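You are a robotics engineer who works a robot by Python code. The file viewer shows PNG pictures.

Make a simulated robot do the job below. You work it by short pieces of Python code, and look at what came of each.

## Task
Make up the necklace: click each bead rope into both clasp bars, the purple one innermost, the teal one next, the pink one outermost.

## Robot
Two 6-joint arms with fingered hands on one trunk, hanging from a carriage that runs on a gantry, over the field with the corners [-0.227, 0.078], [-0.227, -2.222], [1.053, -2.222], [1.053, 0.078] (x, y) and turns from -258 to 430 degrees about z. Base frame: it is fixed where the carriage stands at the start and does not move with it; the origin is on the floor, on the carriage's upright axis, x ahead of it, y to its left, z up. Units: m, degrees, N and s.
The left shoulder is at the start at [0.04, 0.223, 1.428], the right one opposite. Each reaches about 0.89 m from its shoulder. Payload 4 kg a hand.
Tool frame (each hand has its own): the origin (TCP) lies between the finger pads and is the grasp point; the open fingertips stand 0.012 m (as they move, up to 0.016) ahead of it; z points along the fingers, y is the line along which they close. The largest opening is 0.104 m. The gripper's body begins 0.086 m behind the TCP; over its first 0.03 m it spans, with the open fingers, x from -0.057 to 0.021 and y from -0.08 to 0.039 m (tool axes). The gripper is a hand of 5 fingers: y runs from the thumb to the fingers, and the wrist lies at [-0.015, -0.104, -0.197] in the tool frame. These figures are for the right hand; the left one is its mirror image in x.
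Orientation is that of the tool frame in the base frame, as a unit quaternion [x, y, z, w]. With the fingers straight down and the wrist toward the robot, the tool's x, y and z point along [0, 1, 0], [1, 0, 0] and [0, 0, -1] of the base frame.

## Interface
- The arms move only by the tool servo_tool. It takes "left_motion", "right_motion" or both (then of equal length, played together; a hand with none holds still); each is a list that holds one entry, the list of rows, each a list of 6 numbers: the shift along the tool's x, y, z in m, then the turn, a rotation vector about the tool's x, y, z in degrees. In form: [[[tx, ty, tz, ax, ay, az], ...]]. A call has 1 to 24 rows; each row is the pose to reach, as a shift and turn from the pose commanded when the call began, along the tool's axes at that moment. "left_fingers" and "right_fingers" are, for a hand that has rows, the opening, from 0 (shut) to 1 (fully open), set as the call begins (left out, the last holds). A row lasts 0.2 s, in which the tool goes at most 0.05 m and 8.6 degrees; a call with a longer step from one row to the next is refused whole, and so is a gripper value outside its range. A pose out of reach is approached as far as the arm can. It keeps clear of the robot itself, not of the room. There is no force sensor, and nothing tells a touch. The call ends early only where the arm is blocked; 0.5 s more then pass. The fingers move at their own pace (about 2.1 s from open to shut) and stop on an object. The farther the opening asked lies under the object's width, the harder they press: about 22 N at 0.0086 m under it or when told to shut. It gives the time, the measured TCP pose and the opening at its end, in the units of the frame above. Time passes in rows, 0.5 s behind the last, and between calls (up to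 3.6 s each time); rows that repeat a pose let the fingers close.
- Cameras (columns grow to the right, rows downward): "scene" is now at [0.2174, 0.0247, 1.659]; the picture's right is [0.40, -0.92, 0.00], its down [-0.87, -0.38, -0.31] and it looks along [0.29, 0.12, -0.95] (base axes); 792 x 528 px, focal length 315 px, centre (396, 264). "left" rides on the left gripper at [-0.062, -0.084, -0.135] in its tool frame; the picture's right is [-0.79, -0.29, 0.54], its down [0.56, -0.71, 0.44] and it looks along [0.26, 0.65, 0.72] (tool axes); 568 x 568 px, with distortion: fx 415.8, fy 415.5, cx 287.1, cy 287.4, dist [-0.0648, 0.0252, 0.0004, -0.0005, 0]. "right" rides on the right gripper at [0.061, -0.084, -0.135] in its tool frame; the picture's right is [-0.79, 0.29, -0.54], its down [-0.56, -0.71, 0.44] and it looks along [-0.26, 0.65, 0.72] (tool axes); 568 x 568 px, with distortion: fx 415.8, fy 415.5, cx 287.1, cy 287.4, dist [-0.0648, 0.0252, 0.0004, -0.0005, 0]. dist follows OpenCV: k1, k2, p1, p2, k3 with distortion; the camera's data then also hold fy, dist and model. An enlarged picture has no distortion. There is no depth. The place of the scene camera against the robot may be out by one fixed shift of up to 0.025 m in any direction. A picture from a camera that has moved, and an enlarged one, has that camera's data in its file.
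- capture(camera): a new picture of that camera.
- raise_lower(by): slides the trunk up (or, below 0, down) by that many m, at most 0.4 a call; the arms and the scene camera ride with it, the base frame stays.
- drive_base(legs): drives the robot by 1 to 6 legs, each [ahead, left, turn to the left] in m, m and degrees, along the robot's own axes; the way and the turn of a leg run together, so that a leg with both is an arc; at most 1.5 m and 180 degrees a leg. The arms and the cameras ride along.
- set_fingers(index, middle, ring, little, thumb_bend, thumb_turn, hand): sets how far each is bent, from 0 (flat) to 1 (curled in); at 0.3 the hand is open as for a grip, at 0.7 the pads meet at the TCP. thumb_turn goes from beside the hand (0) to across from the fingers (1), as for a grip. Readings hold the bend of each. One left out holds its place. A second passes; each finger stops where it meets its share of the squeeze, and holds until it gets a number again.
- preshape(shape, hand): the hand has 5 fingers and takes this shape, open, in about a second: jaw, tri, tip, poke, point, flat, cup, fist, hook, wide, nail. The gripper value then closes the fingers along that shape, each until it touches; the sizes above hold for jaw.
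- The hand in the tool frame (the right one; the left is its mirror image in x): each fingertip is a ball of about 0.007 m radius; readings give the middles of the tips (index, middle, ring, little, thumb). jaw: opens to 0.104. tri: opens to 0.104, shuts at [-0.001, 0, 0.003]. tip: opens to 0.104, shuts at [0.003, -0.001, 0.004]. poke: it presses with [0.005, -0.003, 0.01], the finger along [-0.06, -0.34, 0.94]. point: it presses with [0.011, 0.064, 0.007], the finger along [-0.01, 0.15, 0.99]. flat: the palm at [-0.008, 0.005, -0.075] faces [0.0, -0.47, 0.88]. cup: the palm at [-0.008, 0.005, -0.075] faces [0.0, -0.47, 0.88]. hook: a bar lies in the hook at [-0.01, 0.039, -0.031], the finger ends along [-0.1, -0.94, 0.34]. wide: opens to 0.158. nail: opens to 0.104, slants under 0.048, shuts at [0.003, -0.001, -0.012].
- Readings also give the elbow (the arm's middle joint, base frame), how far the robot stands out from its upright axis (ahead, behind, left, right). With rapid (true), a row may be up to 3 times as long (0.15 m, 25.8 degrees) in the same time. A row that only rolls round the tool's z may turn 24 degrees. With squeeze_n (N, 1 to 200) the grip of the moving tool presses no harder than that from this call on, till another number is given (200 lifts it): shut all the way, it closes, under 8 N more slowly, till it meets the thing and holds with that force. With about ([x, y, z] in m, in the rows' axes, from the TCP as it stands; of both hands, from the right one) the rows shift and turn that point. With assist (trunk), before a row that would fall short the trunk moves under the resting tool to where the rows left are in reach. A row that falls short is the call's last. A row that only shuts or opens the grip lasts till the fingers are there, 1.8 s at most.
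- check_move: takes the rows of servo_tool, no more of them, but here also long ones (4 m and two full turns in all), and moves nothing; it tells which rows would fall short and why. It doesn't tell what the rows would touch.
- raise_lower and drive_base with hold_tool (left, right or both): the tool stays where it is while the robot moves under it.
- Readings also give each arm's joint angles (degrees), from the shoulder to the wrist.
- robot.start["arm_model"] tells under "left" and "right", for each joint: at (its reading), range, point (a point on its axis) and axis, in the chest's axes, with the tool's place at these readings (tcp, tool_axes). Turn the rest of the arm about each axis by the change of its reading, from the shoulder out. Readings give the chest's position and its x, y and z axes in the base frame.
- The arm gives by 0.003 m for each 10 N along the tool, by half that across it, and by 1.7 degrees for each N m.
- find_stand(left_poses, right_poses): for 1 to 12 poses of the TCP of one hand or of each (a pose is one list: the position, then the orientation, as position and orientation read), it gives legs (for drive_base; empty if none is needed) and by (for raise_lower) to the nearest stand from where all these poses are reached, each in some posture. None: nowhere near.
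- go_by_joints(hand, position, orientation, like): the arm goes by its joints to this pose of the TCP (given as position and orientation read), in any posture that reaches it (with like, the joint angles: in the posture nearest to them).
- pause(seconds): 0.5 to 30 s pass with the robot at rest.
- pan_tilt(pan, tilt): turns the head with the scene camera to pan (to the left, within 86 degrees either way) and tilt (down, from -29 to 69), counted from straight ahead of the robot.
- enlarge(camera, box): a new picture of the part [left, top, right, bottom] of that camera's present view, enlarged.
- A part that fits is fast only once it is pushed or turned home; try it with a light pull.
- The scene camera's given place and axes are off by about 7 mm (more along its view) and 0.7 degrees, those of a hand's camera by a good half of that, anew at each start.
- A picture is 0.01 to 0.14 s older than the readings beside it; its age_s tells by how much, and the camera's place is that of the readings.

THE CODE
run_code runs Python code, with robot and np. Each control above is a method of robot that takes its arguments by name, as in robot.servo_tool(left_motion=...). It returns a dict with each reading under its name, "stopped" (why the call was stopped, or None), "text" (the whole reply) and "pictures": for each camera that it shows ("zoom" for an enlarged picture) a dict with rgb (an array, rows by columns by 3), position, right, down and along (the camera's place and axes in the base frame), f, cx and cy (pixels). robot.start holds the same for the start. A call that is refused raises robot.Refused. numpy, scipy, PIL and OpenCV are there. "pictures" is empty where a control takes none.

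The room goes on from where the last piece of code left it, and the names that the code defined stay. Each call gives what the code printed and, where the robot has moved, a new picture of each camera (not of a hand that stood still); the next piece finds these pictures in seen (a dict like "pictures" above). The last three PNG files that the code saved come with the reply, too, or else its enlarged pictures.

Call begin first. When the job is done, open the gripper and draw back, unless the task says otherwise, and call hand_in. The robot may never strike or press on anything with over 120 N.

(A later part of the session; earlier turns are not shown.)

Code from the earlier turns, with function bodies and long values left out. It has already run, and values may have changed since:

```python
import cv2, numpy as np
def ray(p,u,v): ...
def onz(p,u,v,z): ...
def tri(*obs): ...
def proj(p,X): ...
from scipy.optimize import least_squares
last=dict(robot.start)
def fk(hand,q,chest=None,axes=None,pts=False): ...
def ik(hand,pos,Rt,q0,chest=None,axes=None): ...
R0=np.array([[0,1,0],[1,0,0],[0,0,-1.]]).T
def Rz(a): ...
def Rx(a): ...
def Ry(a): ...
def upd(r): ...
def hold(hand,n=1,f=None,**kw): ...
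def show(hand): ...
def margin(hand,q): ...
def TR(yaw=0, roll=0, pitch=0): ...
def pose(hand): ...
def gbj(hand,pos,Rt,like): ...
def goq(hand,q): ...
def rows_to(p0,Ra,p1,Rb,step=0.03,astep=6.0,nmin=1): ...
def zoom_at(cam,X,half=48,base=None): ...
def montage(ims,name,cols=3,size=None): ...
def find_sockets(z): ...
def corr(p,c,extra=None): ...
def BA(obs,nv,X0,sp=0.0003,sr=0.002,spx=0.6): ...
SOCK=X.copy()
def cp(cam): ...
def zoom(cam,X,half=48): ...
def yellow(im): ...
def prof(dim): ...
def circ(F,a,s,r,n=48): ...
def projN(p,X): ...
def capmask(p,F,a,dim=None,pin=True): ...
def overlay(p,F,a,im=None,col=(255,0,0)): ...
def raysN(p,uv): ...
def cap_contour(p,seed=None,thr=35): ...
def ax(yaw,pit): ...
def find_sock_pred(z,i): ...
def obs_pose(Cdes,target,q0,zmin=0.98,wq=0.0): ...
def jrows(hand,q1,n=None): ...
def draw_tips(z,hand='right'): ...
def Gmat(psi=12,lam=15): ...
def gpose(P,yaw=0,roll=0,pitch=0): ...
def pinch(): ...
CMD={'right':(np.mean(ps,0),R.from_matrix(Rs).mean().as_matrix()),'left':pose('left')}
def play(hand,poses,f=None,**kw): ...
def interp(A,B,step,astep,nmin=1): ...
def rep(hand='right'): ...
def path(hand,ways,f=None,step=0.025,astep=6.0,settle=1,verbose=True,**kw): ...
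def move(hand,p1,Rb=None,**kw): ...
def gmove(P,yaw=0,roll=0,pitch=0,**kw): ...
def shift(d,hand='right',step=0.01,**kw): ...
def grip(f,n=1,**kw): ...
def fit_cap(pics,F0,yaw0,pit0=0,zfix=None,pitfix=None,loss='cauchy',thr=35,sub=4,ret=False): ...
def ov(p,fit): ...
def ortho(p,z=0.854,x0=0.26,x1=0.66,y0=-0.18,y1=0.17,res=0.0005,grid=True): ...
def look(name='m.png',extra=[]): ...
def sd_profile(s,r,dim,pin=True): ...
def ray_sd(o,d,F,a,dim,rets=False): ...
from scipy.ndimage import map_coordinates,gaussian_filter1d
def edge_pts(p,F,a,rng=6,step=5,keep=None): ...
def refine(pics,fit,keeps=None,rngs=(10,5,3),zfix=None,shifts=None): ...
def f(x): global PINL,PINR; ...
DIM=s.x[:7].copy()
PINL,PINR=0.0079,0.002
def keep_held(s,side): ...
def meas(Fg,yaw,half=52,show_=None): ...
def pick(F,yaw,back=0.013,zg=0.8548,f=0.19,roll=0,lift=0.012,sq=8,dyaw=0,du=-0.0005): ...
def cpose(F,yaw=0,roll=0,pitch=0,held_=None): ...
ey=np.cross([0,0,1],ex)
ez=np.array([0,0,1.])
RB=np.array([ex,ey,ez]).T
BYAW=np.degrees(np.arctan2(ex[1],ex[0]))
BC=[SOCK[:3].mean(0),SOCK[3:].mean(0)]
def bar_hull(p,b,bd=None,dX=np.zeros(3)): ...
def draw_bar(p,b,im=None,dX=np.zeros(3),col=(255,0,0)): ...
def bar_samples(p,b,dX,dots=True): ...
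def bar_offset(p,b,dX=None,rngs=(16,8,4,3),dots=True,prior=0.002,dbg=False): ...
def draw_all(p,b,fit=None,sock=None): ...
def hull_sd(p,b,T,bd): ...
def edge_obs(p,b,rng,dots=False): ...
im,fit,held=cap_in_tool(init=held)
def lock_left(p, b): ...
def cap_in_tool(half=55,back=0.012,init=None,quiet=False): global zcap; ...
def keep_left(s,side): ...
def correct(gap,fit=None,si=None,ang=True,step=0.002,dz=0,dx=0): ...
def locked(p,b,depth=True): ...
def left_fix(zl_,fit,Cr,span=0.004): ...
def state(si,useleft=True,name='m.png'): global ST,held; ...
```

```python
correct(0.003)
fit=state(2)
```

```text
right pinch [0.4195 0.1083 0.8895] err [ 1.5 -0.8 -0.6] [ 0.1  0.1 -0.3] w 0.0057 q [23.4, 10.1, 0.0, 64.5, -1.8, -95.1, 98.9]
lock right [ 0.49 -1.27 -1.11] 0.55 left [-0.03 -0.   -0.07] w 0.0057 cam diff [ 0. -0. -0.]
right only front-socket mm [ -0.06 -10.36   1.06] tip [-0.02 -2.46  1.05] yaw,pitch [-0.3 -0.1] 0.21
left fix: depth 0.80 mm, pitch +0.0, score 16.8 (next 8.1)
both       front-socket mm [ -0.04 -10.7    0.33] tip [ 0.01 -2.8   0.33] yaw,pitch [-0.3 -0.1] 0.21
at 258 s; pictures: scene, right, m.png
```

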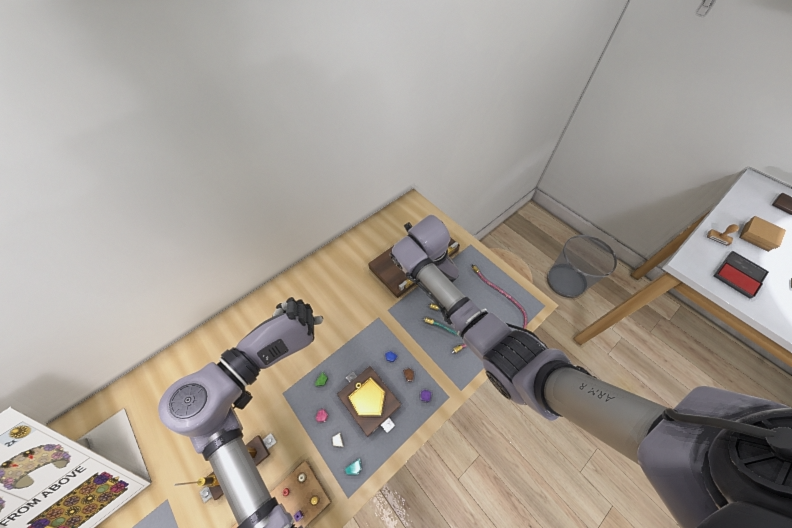

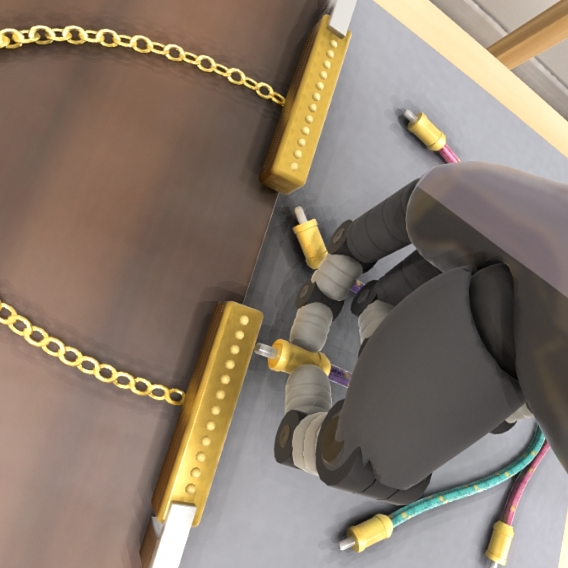

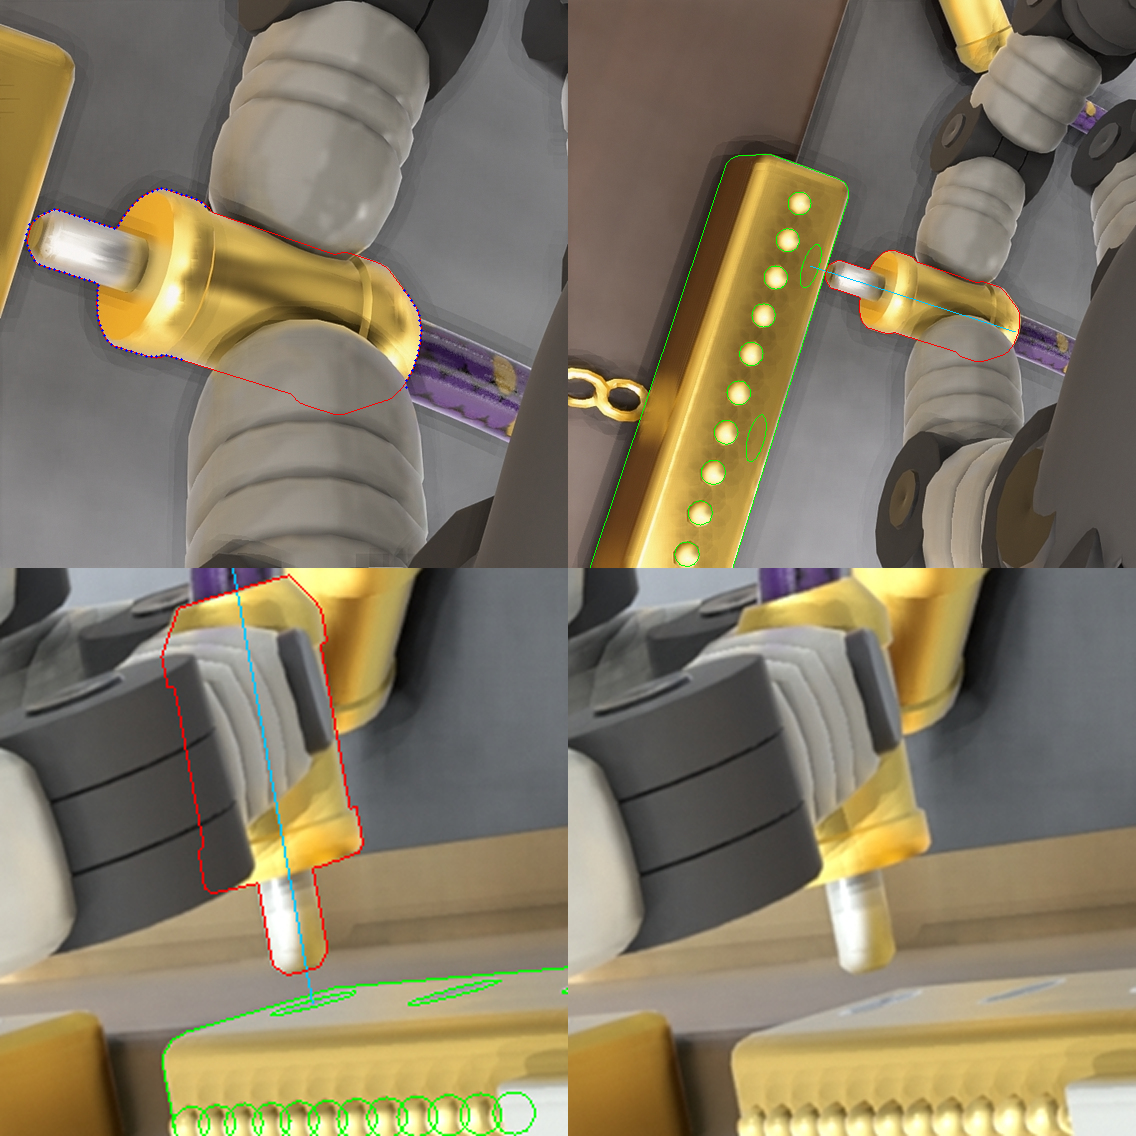

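```python
def snap(si):
    zr_=zoom('right',SOCK[si]-ey*0.008,60);zl_=zoom('left',SOCK[si]-ey*0.010,22)
    return zr_['rgb'],zl_['rgb']
def adv(si,ds,step=0.001,extra=np.zeros(3)):
    a_=[];b_=[]
    for i,d in enumerate(ds):
        shift(ey*d+(extra if i==0 else 0),step=step,settle=2);x,y=snap(si);a_.append(x);b_.append(y)
    montage(a_+b_,'m.png',len(ds))
adv(2,[0.005,0.003,0.003],extra=-ez*0.0002)
```

```text
right pinch [0.4197 0.1137 0.8893] err [ 1.6 -0.4 -0.6] [ 0.1  0.1 -0.5] w 0.0057 q [24.5, 10.0, 0.0, 62.8, -2.0, -94.6, 98.9]
right pinch [0.4193 0.1151 0.8897] err [ 1.2 -2.1 -0.2] [ 0.   0.2 -0.4] w 0.0053 q [25.1, 9.9, 0.0, 61.8, -2.1, -94.2, 98.9]
right pinch [0.4182 0.117  0.8897] err [ 0.  -3.2 -0.2] [-0.1  0.2 -0.4] w 0.005 q [25.6, 9.9, 0.0, 61.1, -2.2, -94.0, 98.9]
at 262 s; pictures: scene, right, m.png
```

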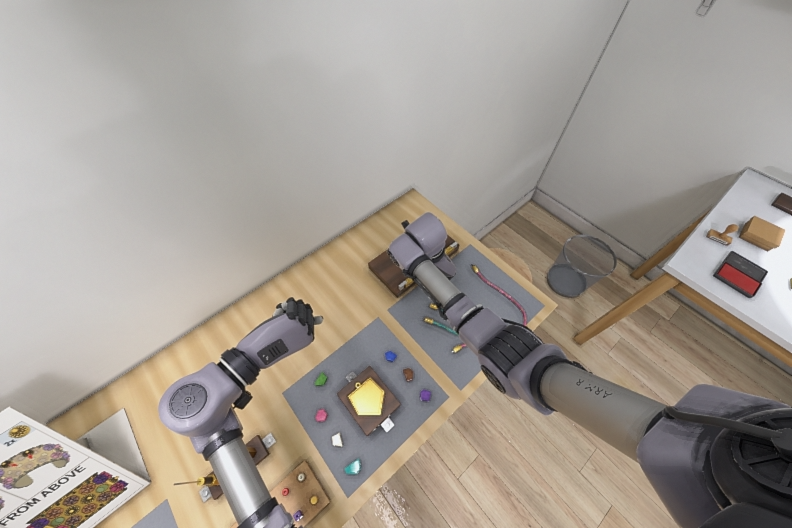

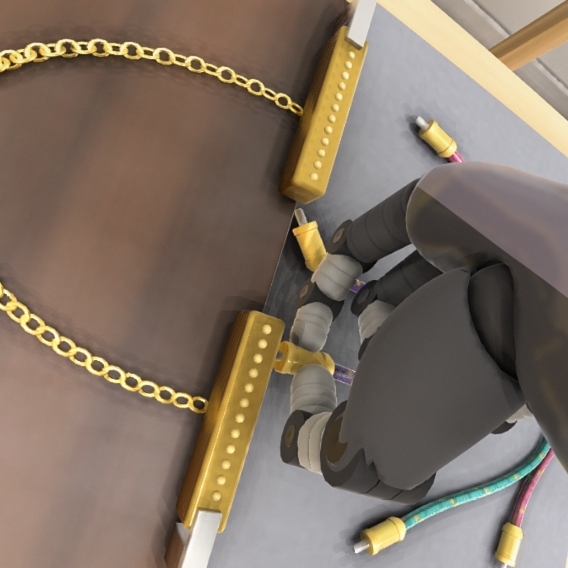

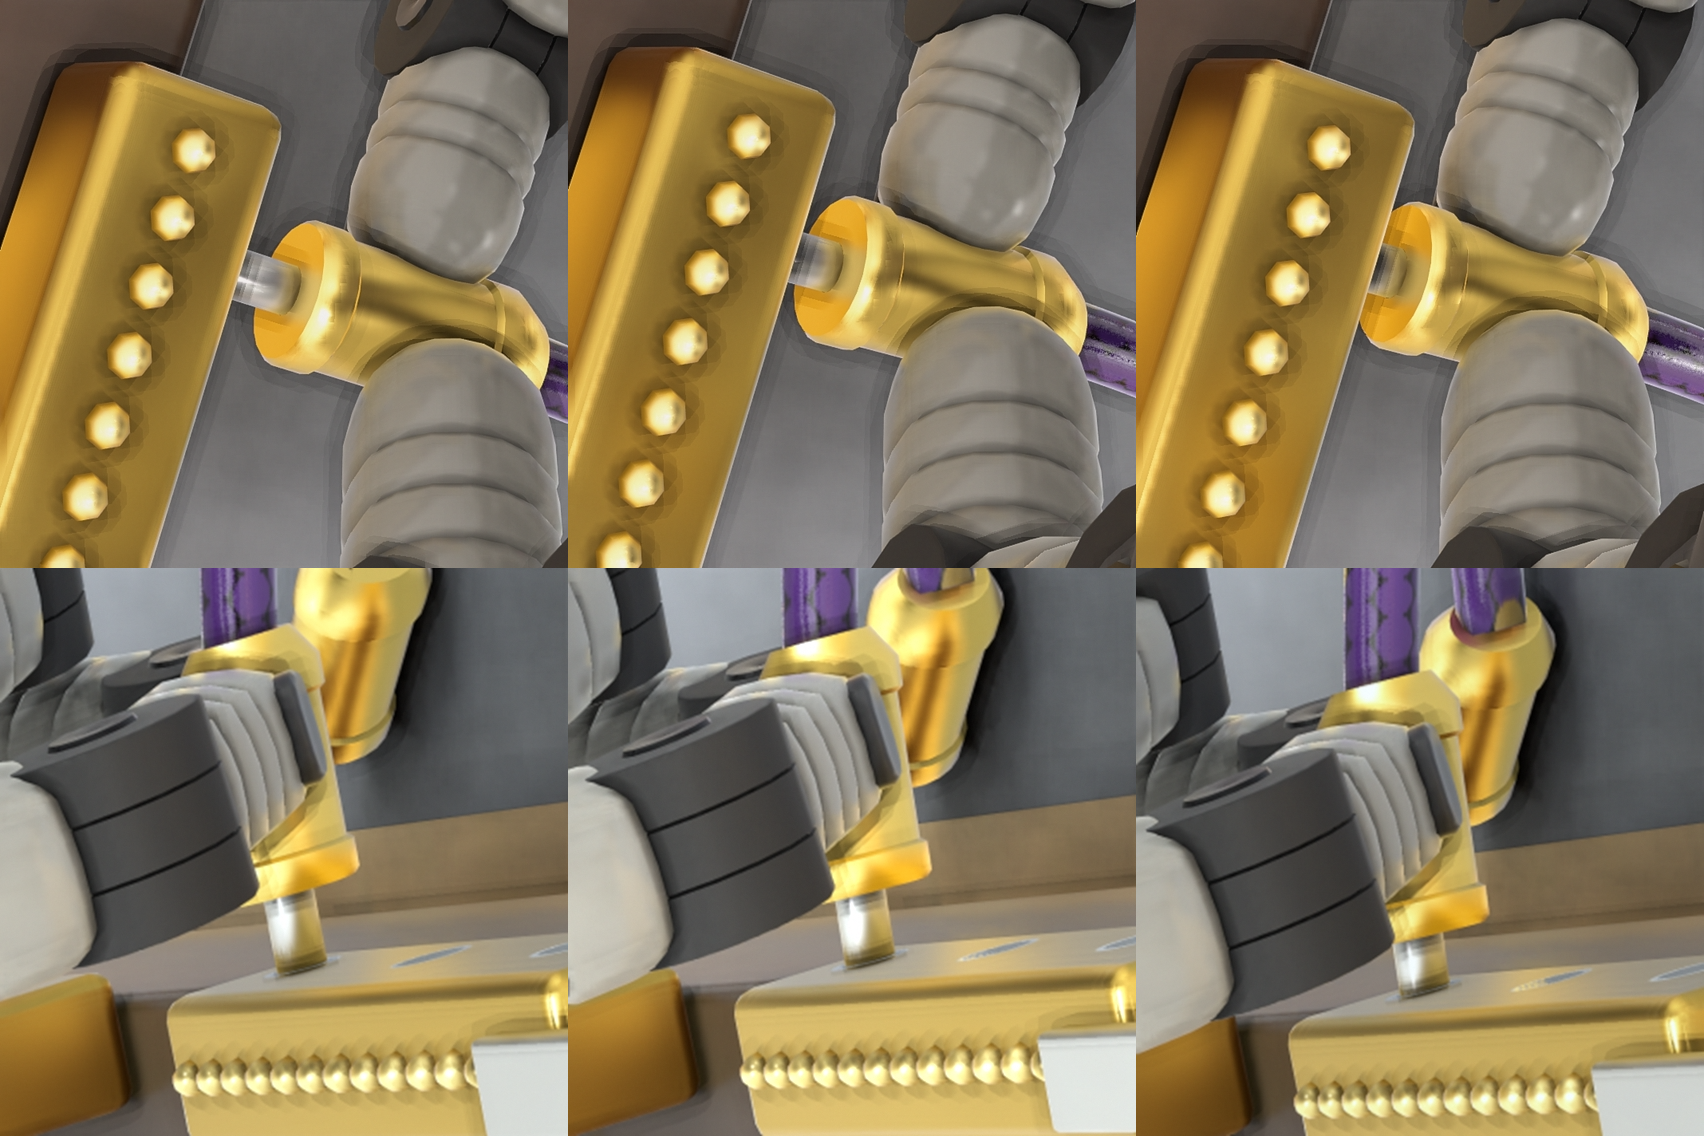

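```python
adv(2,[0.002,0.002,0.002])
```

```text
right pinch [0.4192 0.12   0.888 ] err [ 1.  -2.2 -1.9] [-0.1  0.2 -0.4] w 0.005 q [25.9, 9.9, 0.0, 60.4, -2.2, -93.7, 98.8]
right pinch [0.4192 0.1201 0.8878] err [ 1.1 -4.1 -2.1] [-0.1  0.2 -0.3] w 0.005 q [26.2, 9.9, 0.0, 60.0, -2.3, -93.6, 98.8]
right pinch [0.4201 0.1226 0.8906] err [ 1.9 -3.6  0.7] [-0.   0.3 -0.3] w 0.005 q [26.8, 9.7, 0.0, 59.3, -2.4, -93.3, 98.8]
at 265 s; pictures: scene, right, m.png
```

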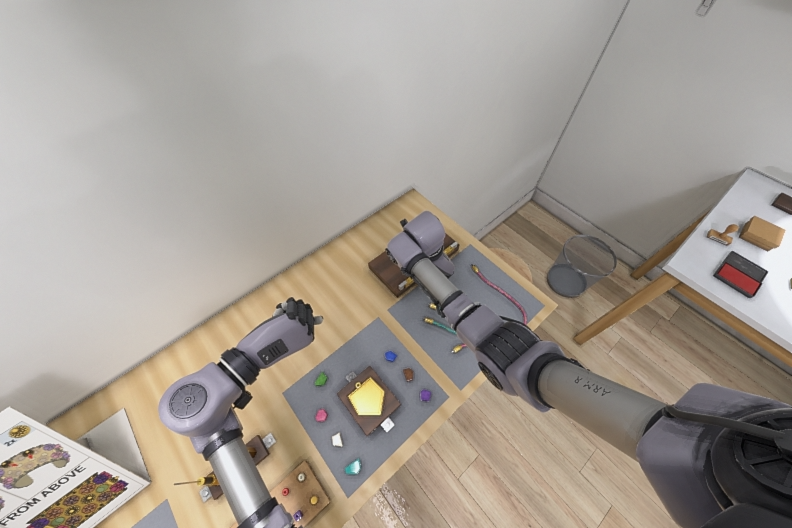

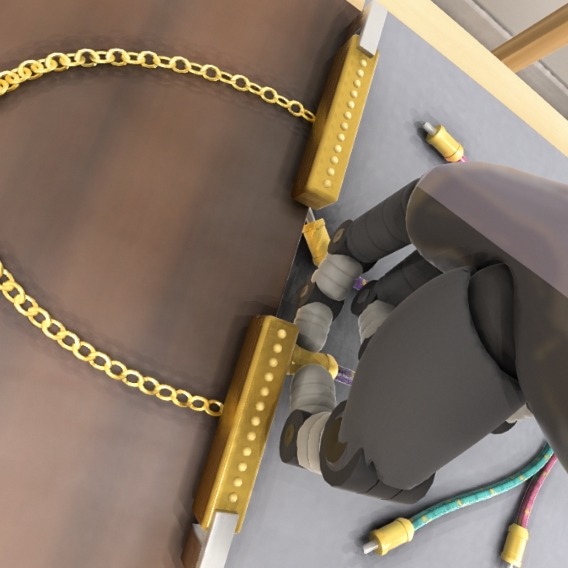

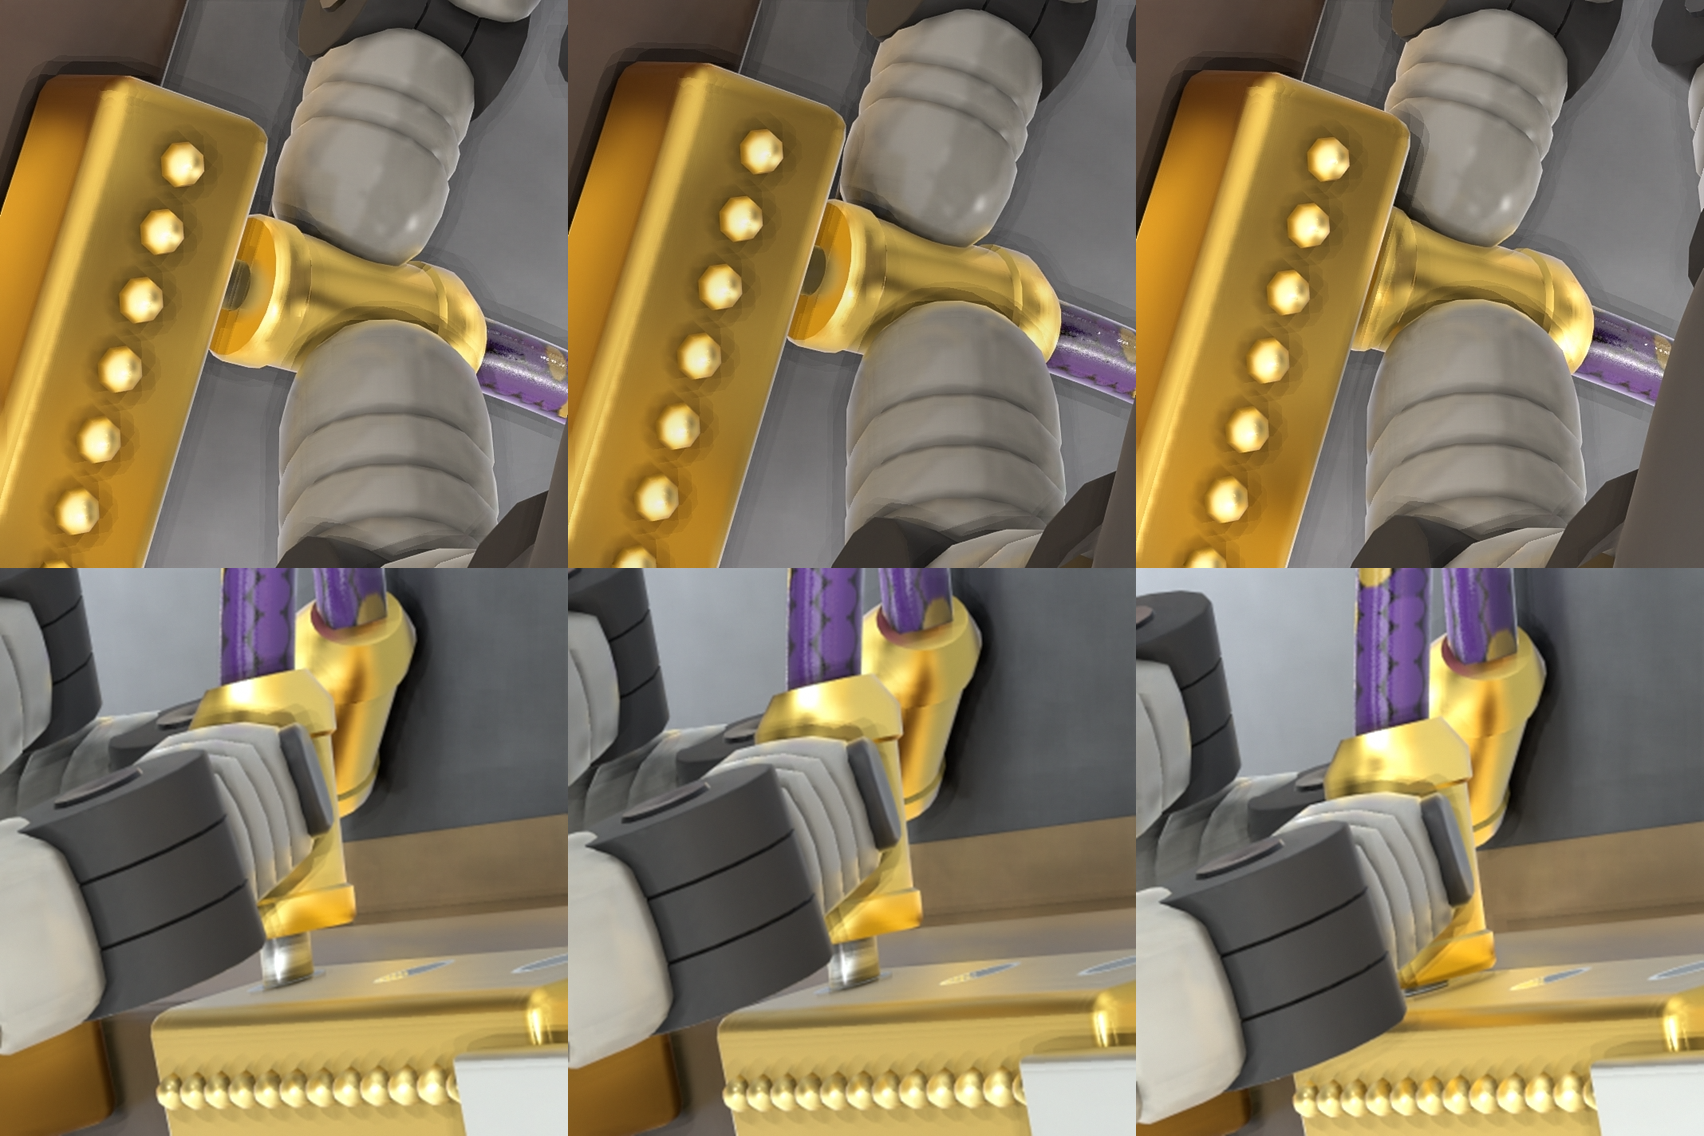

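```python
adv(2,[0.001,-0.0055,-0.0025])
```

```text
right pinch [0.42   0.1231 0.8908] err [ 1.8 -4.1  0.9] [-0.   0.3 -0.4] w 0.0052 q [27.0, 9.7, 0.0, 59.0, -2.4, -93.2, 98.7]
right pinch [0.4189 0.1225 0.8898] err [ 0.7  0.8 -0.1] [ 0.1  0.3 -0.2] w 0.0058 q [26.3, 9.8, 0.0, 60.0, -2.3, -93.5, 98.7]
right pinch [0.4182 0.1212 0.8901] err [0.1 2.1 0.2] [ 0.2  0.1 -0.3] w 0.0057 q [25.8, 9.8, 0.0, 60.9, -2.3, -93.9, 98.7]
at 270 s; pictures: scene, m.png
```

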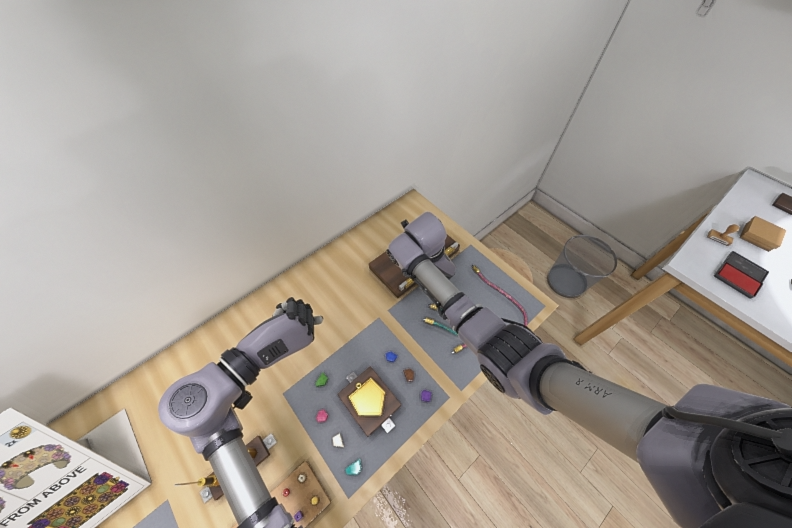

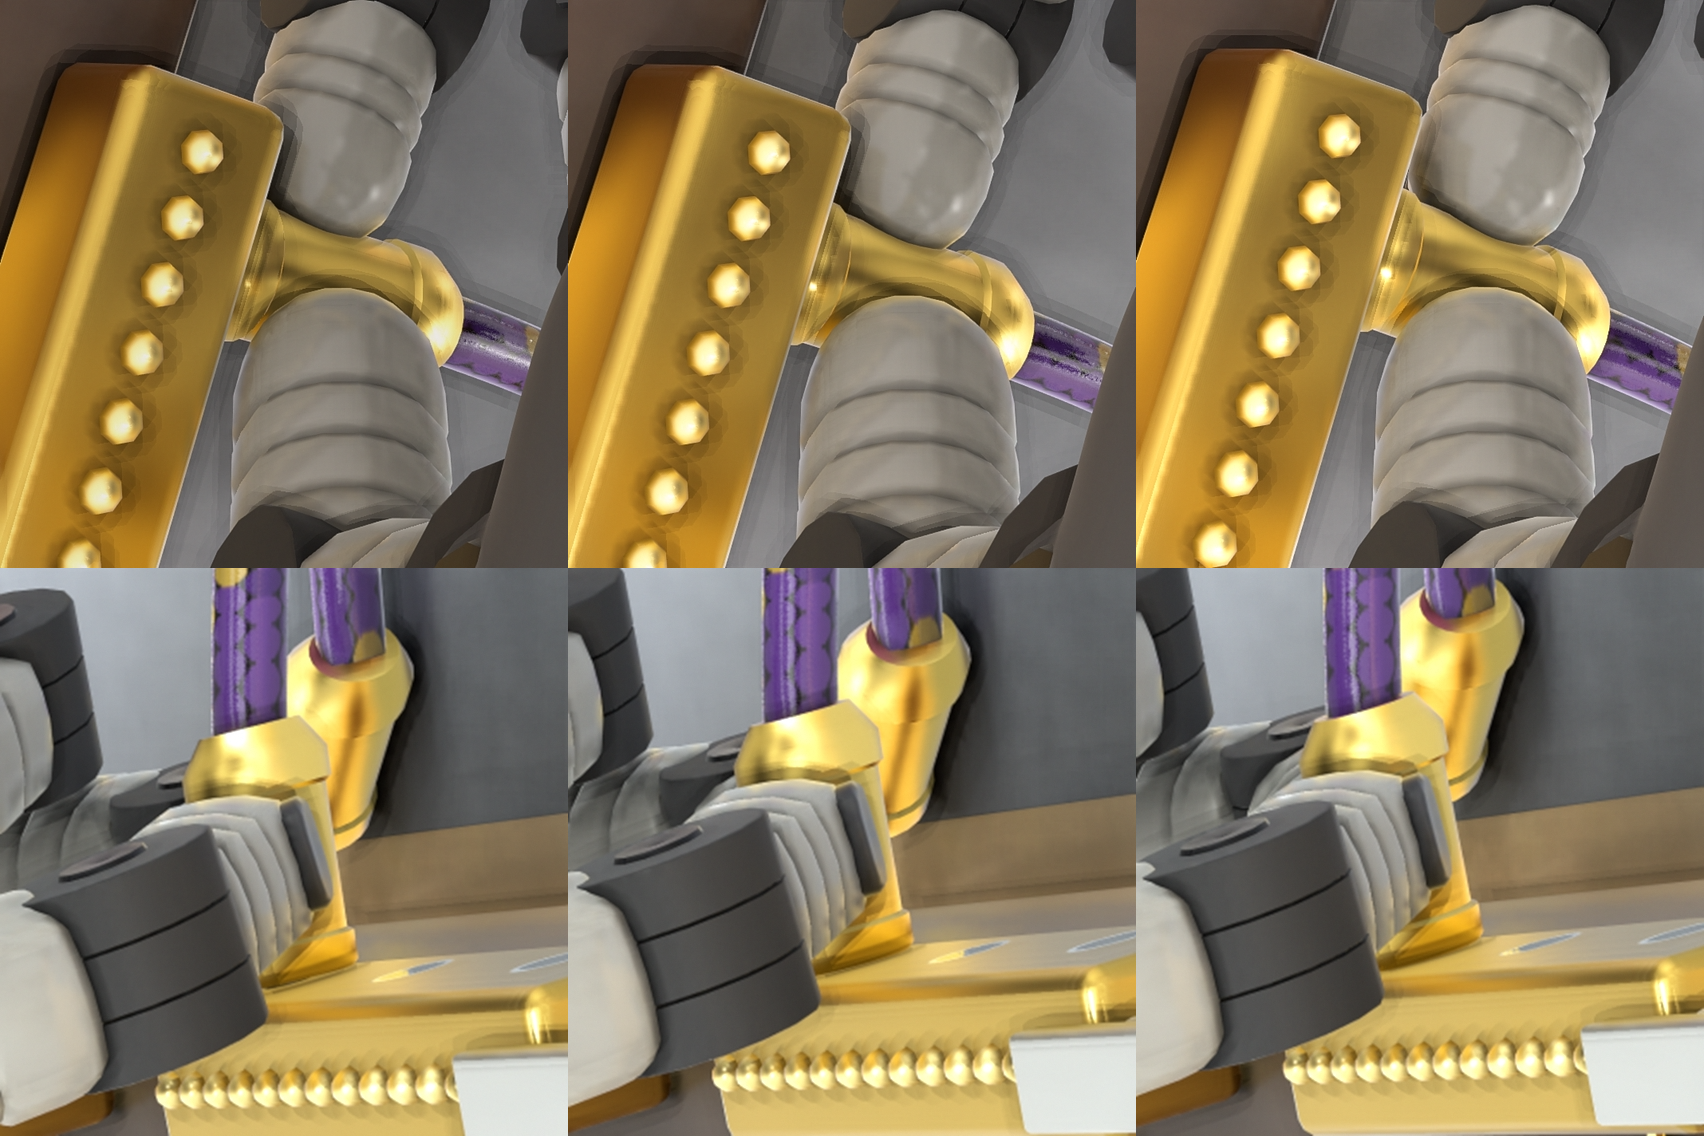

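```python
def release(f=0.17,back=0.012):
    shift(ey*0.0015,verbose=False)
    grip(f,5)
    up=-CMD['right'][1][:,2];p=CMD['right'][0]
    path('right',[(p-ey*0.004+up*0.004,None),(p-ey*back+up*0.03,None),(p-ey*0.03+up*0.03+ez*0.04,None)],step=0.005)
release()
gmove((0.62,-0.03,0.98),50)
look(extra=[cp('right')])
```

```text
right pinch [0.4192 0.1214 0.8906] err [1.1 0.8 0.7] [ 0.1  0.1 -0.3] w 0.0183 q [26.1, 9.8, 0.0, 60.4, -2.3, -93.7, 98.8]
  tips [[7.6, 15.2, -11.9], [-0.2, -16.8, -13.1]]
right pinch [0.4315 0.0906 0.9566] err [ 0.8  0.7 -0.4] [ 0.2  0.1 -0.3] w 0.0183 q [19.8, 13.9, 0.0, 81.4, 1.9, -108.5, 98.6]
right pinch [ 0.6201 -0.0301  0.9792] err [ 0.1 -0.2 -0.8] [-0.2 -0.  -0.5] w 0.0183 q [-26.4, 55.8, 0.0, 104.1, 12.2, -62.8, 83.8]
at 279 s; pictures: scene, right, m.png
```

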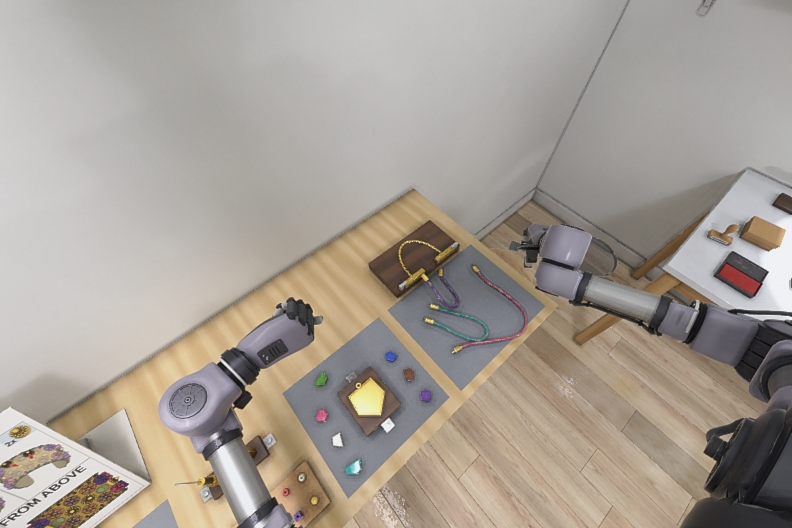

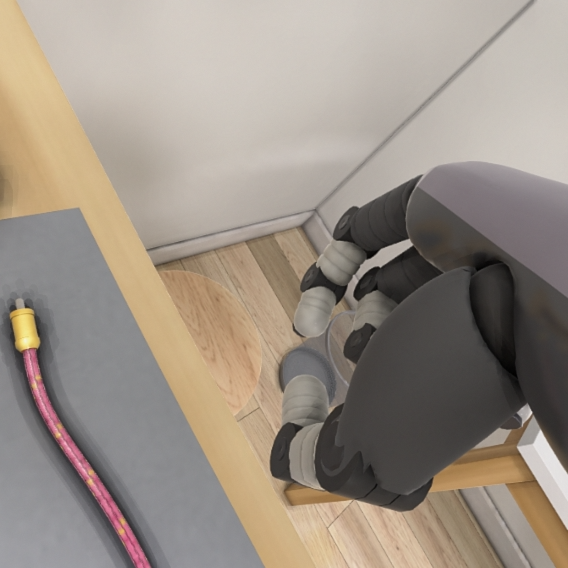

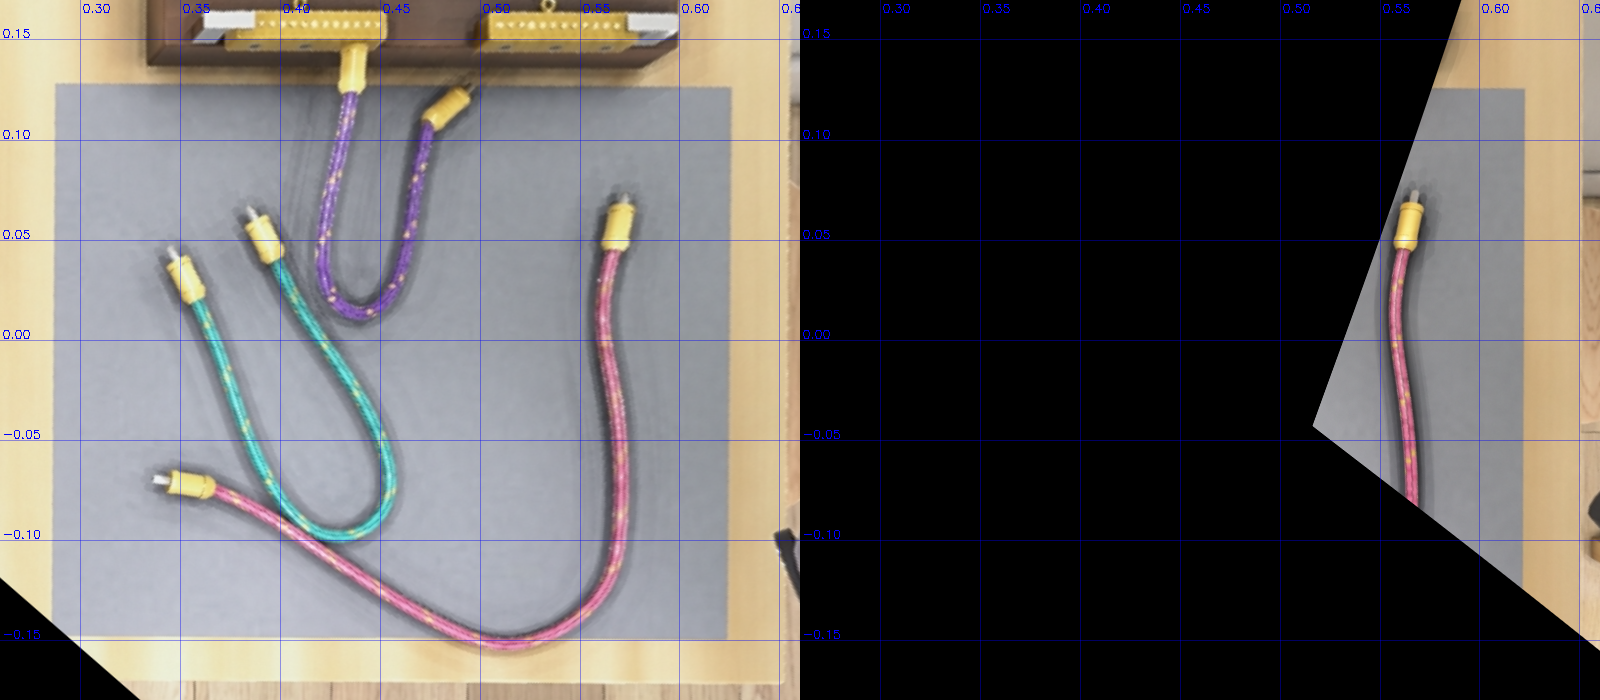

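```python
upd(robot.preshape(shape='poke',hand='right'));show('right')
move('right',np.array([0.50,0.05,0.94]),TR(20,0,0))
b=cp('right');ims=[]
puR=meas((0.486,0.124),-45,show_=ims)
z=zoom('left',pose('right')[0]+[0,0,0.02],70)
montage([ims[0],z,ortho(b,x0=0.38,x1=0.58,y0=-0.03,y1=0.17,res=0.00035)],'m.png',3)
```

```text
right poke w 0.0 bend [0.7, 0.9, 0.93, 0.93, 1.0, 0.96] tips [[0.0065, 0.0046, 0.0036], [-0.01, -0.0031, -0.0424], [-0.0253, -0.0064, -0.0514], [-0.0418, -0.0091, -0.057], [0.0095, 0.0014, -0.0382]]
right pinch [0.4993 0.0512 0.9527] err [ 0.9 -2.   0.3] [-0.1  0.2 -0.5] w 0.0 q [2.4, 17.0, 0.0, 93.4, -17.6, -83.5, 71.3]
cap (array([0.4832, 0.121 , 0.8563]), -48.29952832055137, -0.1384092685610266, 0.54)
at 283 s; pictures: scene, right, m.png
```

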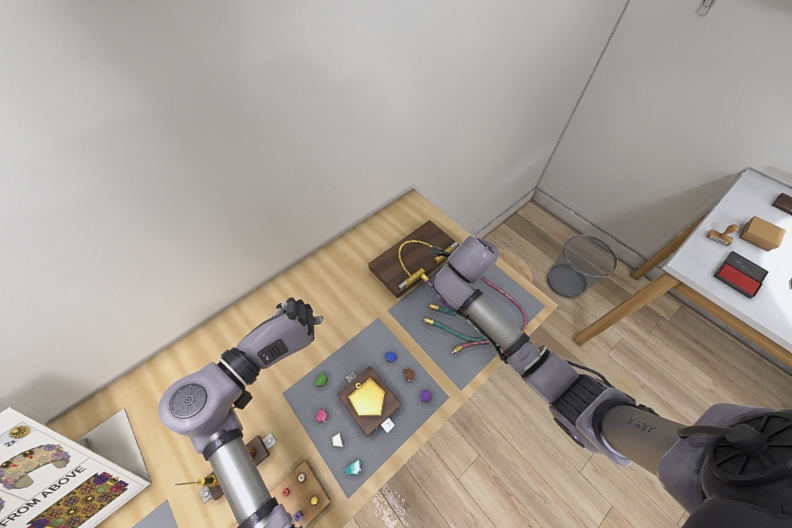

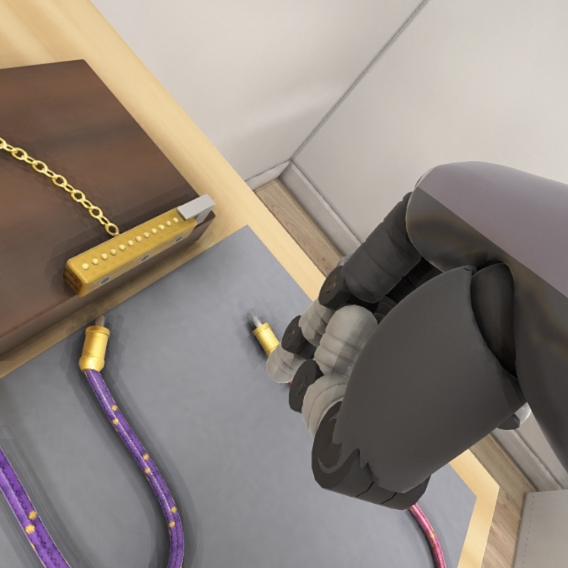

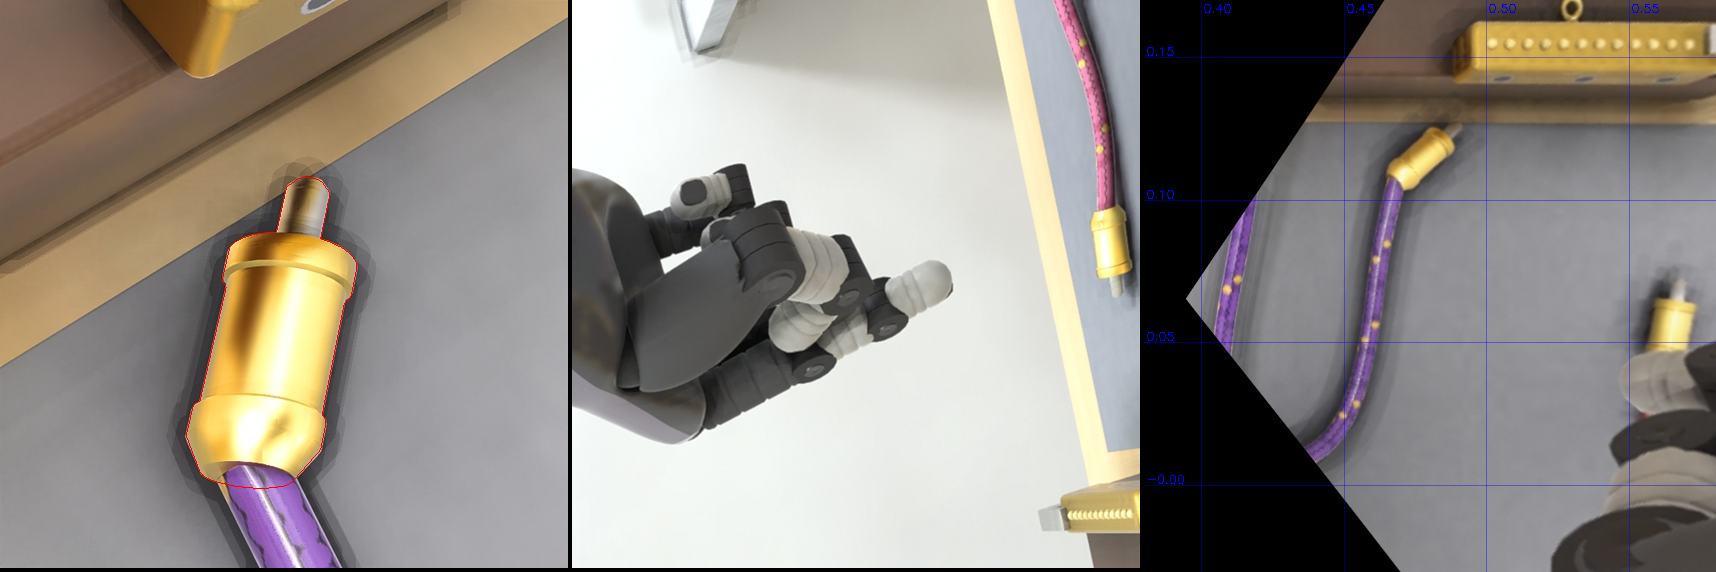

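```python
upd(robot.preshape(shape='point',hand='right'));hold_=play('right',[CMD['right']]*3);show('right')
TIP=np.array(last['right_fingertips'][0])
def ppose(P,yaw=80,pit=-5):
    Rt=Rz(yaw-90)@Rx(pit)@Rz(90)@R0
    return np.array(P,float)-Rt@TIP,Rt
print(ppose((0.452,0.112,0.86))[1]@np.array([-0.01,0.15,0.99]))
path('right',[ppose((0.452,0.10,0.95))],step=0.02)
path('right',[ppose((0.452,0.110,0.90))],step=0.01)
p,Rt=pose('right');T_=p+Rt@TIP;print(T_)
montage([zoom('right',np.array([0.46,0.11,0.87]),90),zoom('left',np.array([0.45,0.11,0.885]),45)],'m.png',2)
```

```text
right point w 0.0961 bend [0.29, 1.0, 1.0, 1.0, 0.99, 0.87] tips [[0.0103, 0.0629, -0.0006], [-0.01, -0.0073, -0.0581], [-0.0267, -0.0108, -0.0634], [-0.0421, -0.0112, -0.0671], [0.0182, 0.0309, -0.0268]]
[ 0.0208  0.0604 -0.9993]
right pinch [0.4489 0.0367 0.9667] err [ 1.  -1.  -0.6] [-0.1 -0.1 -0.4] w 0.0961 q [-9.1, 31.0, 0.0, 109.7, 19.4, -67.9, 21.7]
right pinch [0.4504 0.0474 0.9168] err [ 2.4 -0.3 -0.5] [-0.1  0.1 -0.6] w 0.0961 q [-6.3, 25.4, 0.0, 99.7, 16.7, -61.6, 16.5]
[0.4551 0.1097 0.8995]
at 289 s; pictures: scene, right, m.png
```

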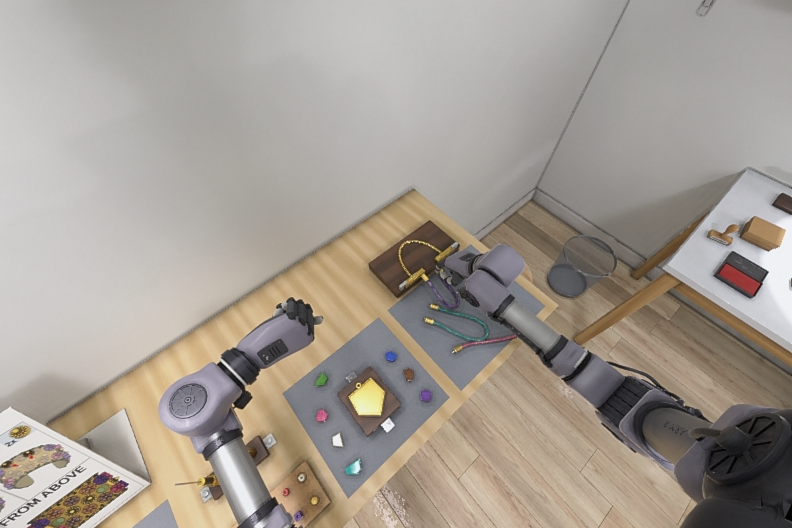

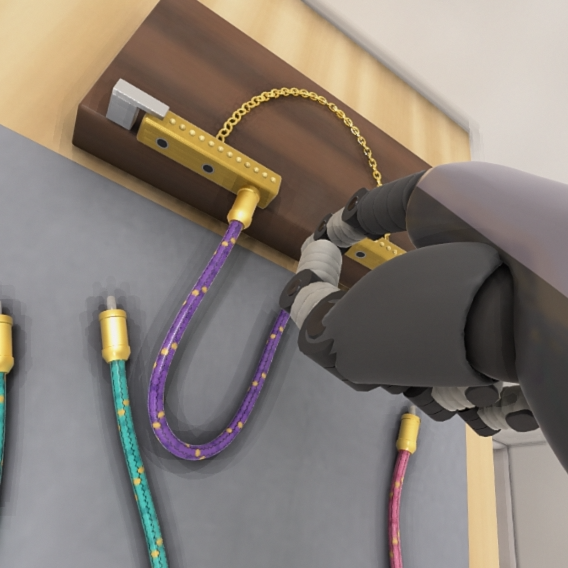

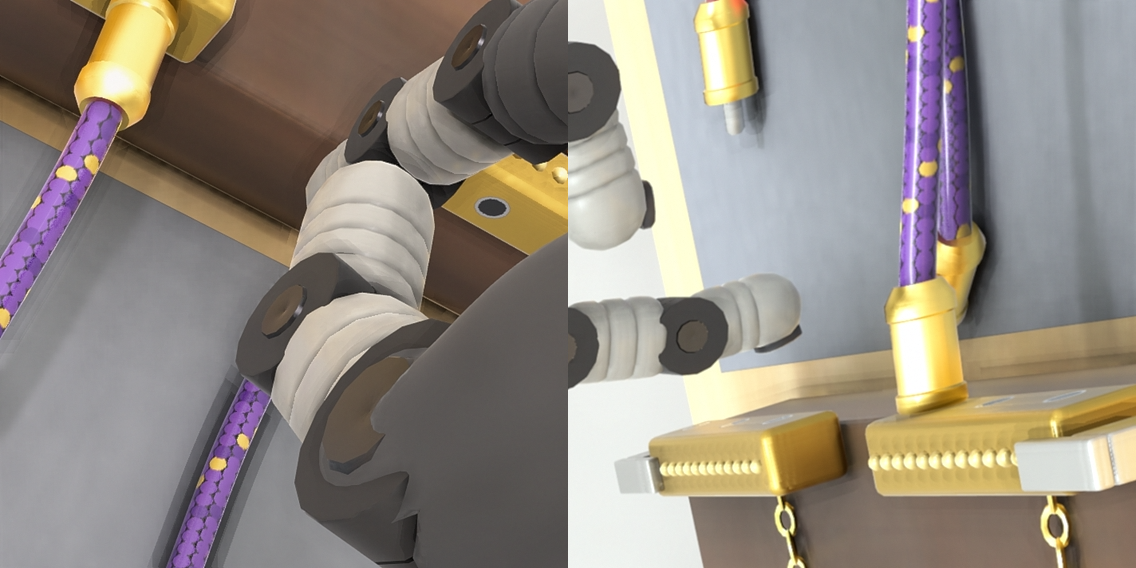

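```python
path('right',[ppose((0.449,0.110,0.875)),ppose((0.449,0.110,0.8585))],step=0.005)
ims=[zoom('left',np.array([0.47,0.09,0.865]),45)['rgb']]
for P in [(0.470,0.099,0.8585),(0.49,0.085,0.8585)]:
    path('right',[ppose(P)],step=0.004);ims.append(zoom('left',np.array([0.47,0.09,0.865]),45)['rgb'])
montage(ims,'m.png',3)
```

```text
right pinch [0.446  0.0483 0.8757] err [ 1.   0.6 -0.1] [-0.1  0.1 -0.6] w 0.0961 q [-4.9, 21.5, 0.0, 91.8, 14.5, -55.5, 13.4]
right pinch [0.4653 0.0362 0.8766] err [-0.7 -0.5  0.8] [ 0.1 -0.  -0.6] w 0.0961 q [-7.0, 25.2, 0.0, 92.2, 17.7, -53.7, 13.9]
right pinch [0.4867 0.0222 0.8747] err [ 0.7 -0.5 -1.1] [-0.1  0.1 -0.6] w 0.0961 q [-9.6, 29.0, 0.0, 92.5, 21.1, -51.4, 14.7]
at 295 s; pictures: scene, right, m.png
```

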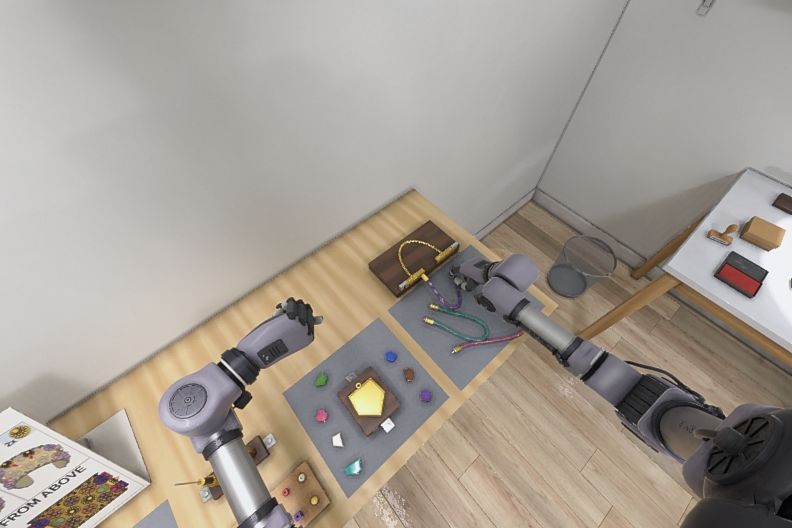

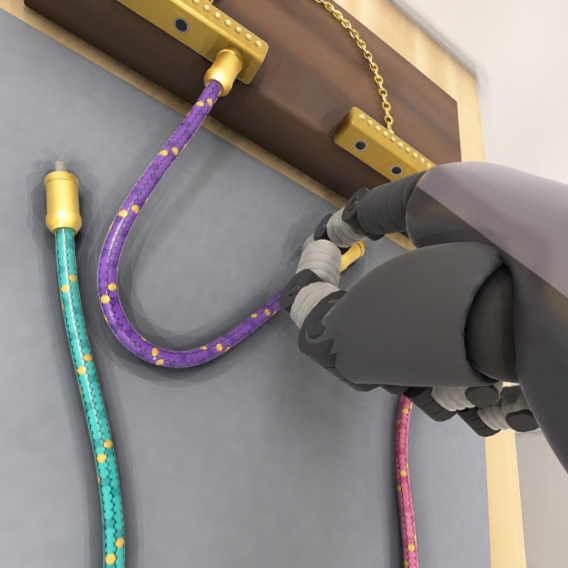

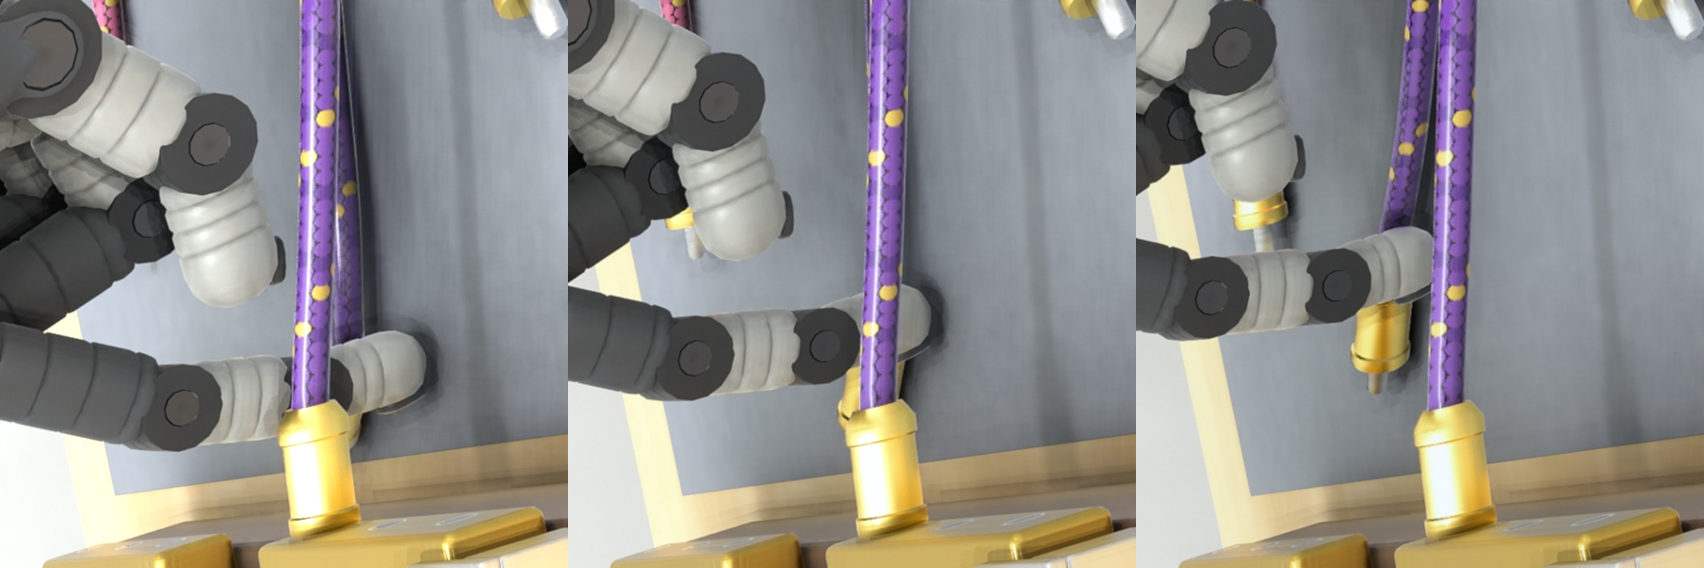

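```python
path('right',[ppose((0.499,0.071,0.8585)),ppose((0.494,0.073,0.8595)),ppose((0.49,0.073,0.90)),ppose((0.53,0.07,0.96))],step=0.005)
upd(robot.preshape(shape='nail',hand='right'))
gmove((0.52,0.05,0.93),0,f=0.2)
grip(None,5)
look(extra=[cp('right')])
```

```text
right pinch [0.5273 0.0064 0.9766] err [ 1.3 -1.3 -0.7] [-0.1  0.  -0.6] w 0.0961 q [-20.6, 52.3, 0.0, 108.2, 32.5, -52.6, 31.4]
right pinch [0.5213 0.05   0.9285] err [ 1.2  0.  -1.5] [-0.1  0.3 -0.3] w 0.021 q [13.8, 14.5, 0.0, 75.0, -21.9, -96.8, 100.2]
right pinch [0.5212 0.0499 0.9285] err [ 1.2 -0.1 -1.5] [-0.1  0.2 -0.3] w 0.021 q [13.7, 14.5, 0.0, 75.0, -21.9, -96.8, 100.2]
  tips [[6.5, 16.8, -12.0], [1.1, -18.2, -13.4]]
at 308 s; pictures: scene, right, m.png
```

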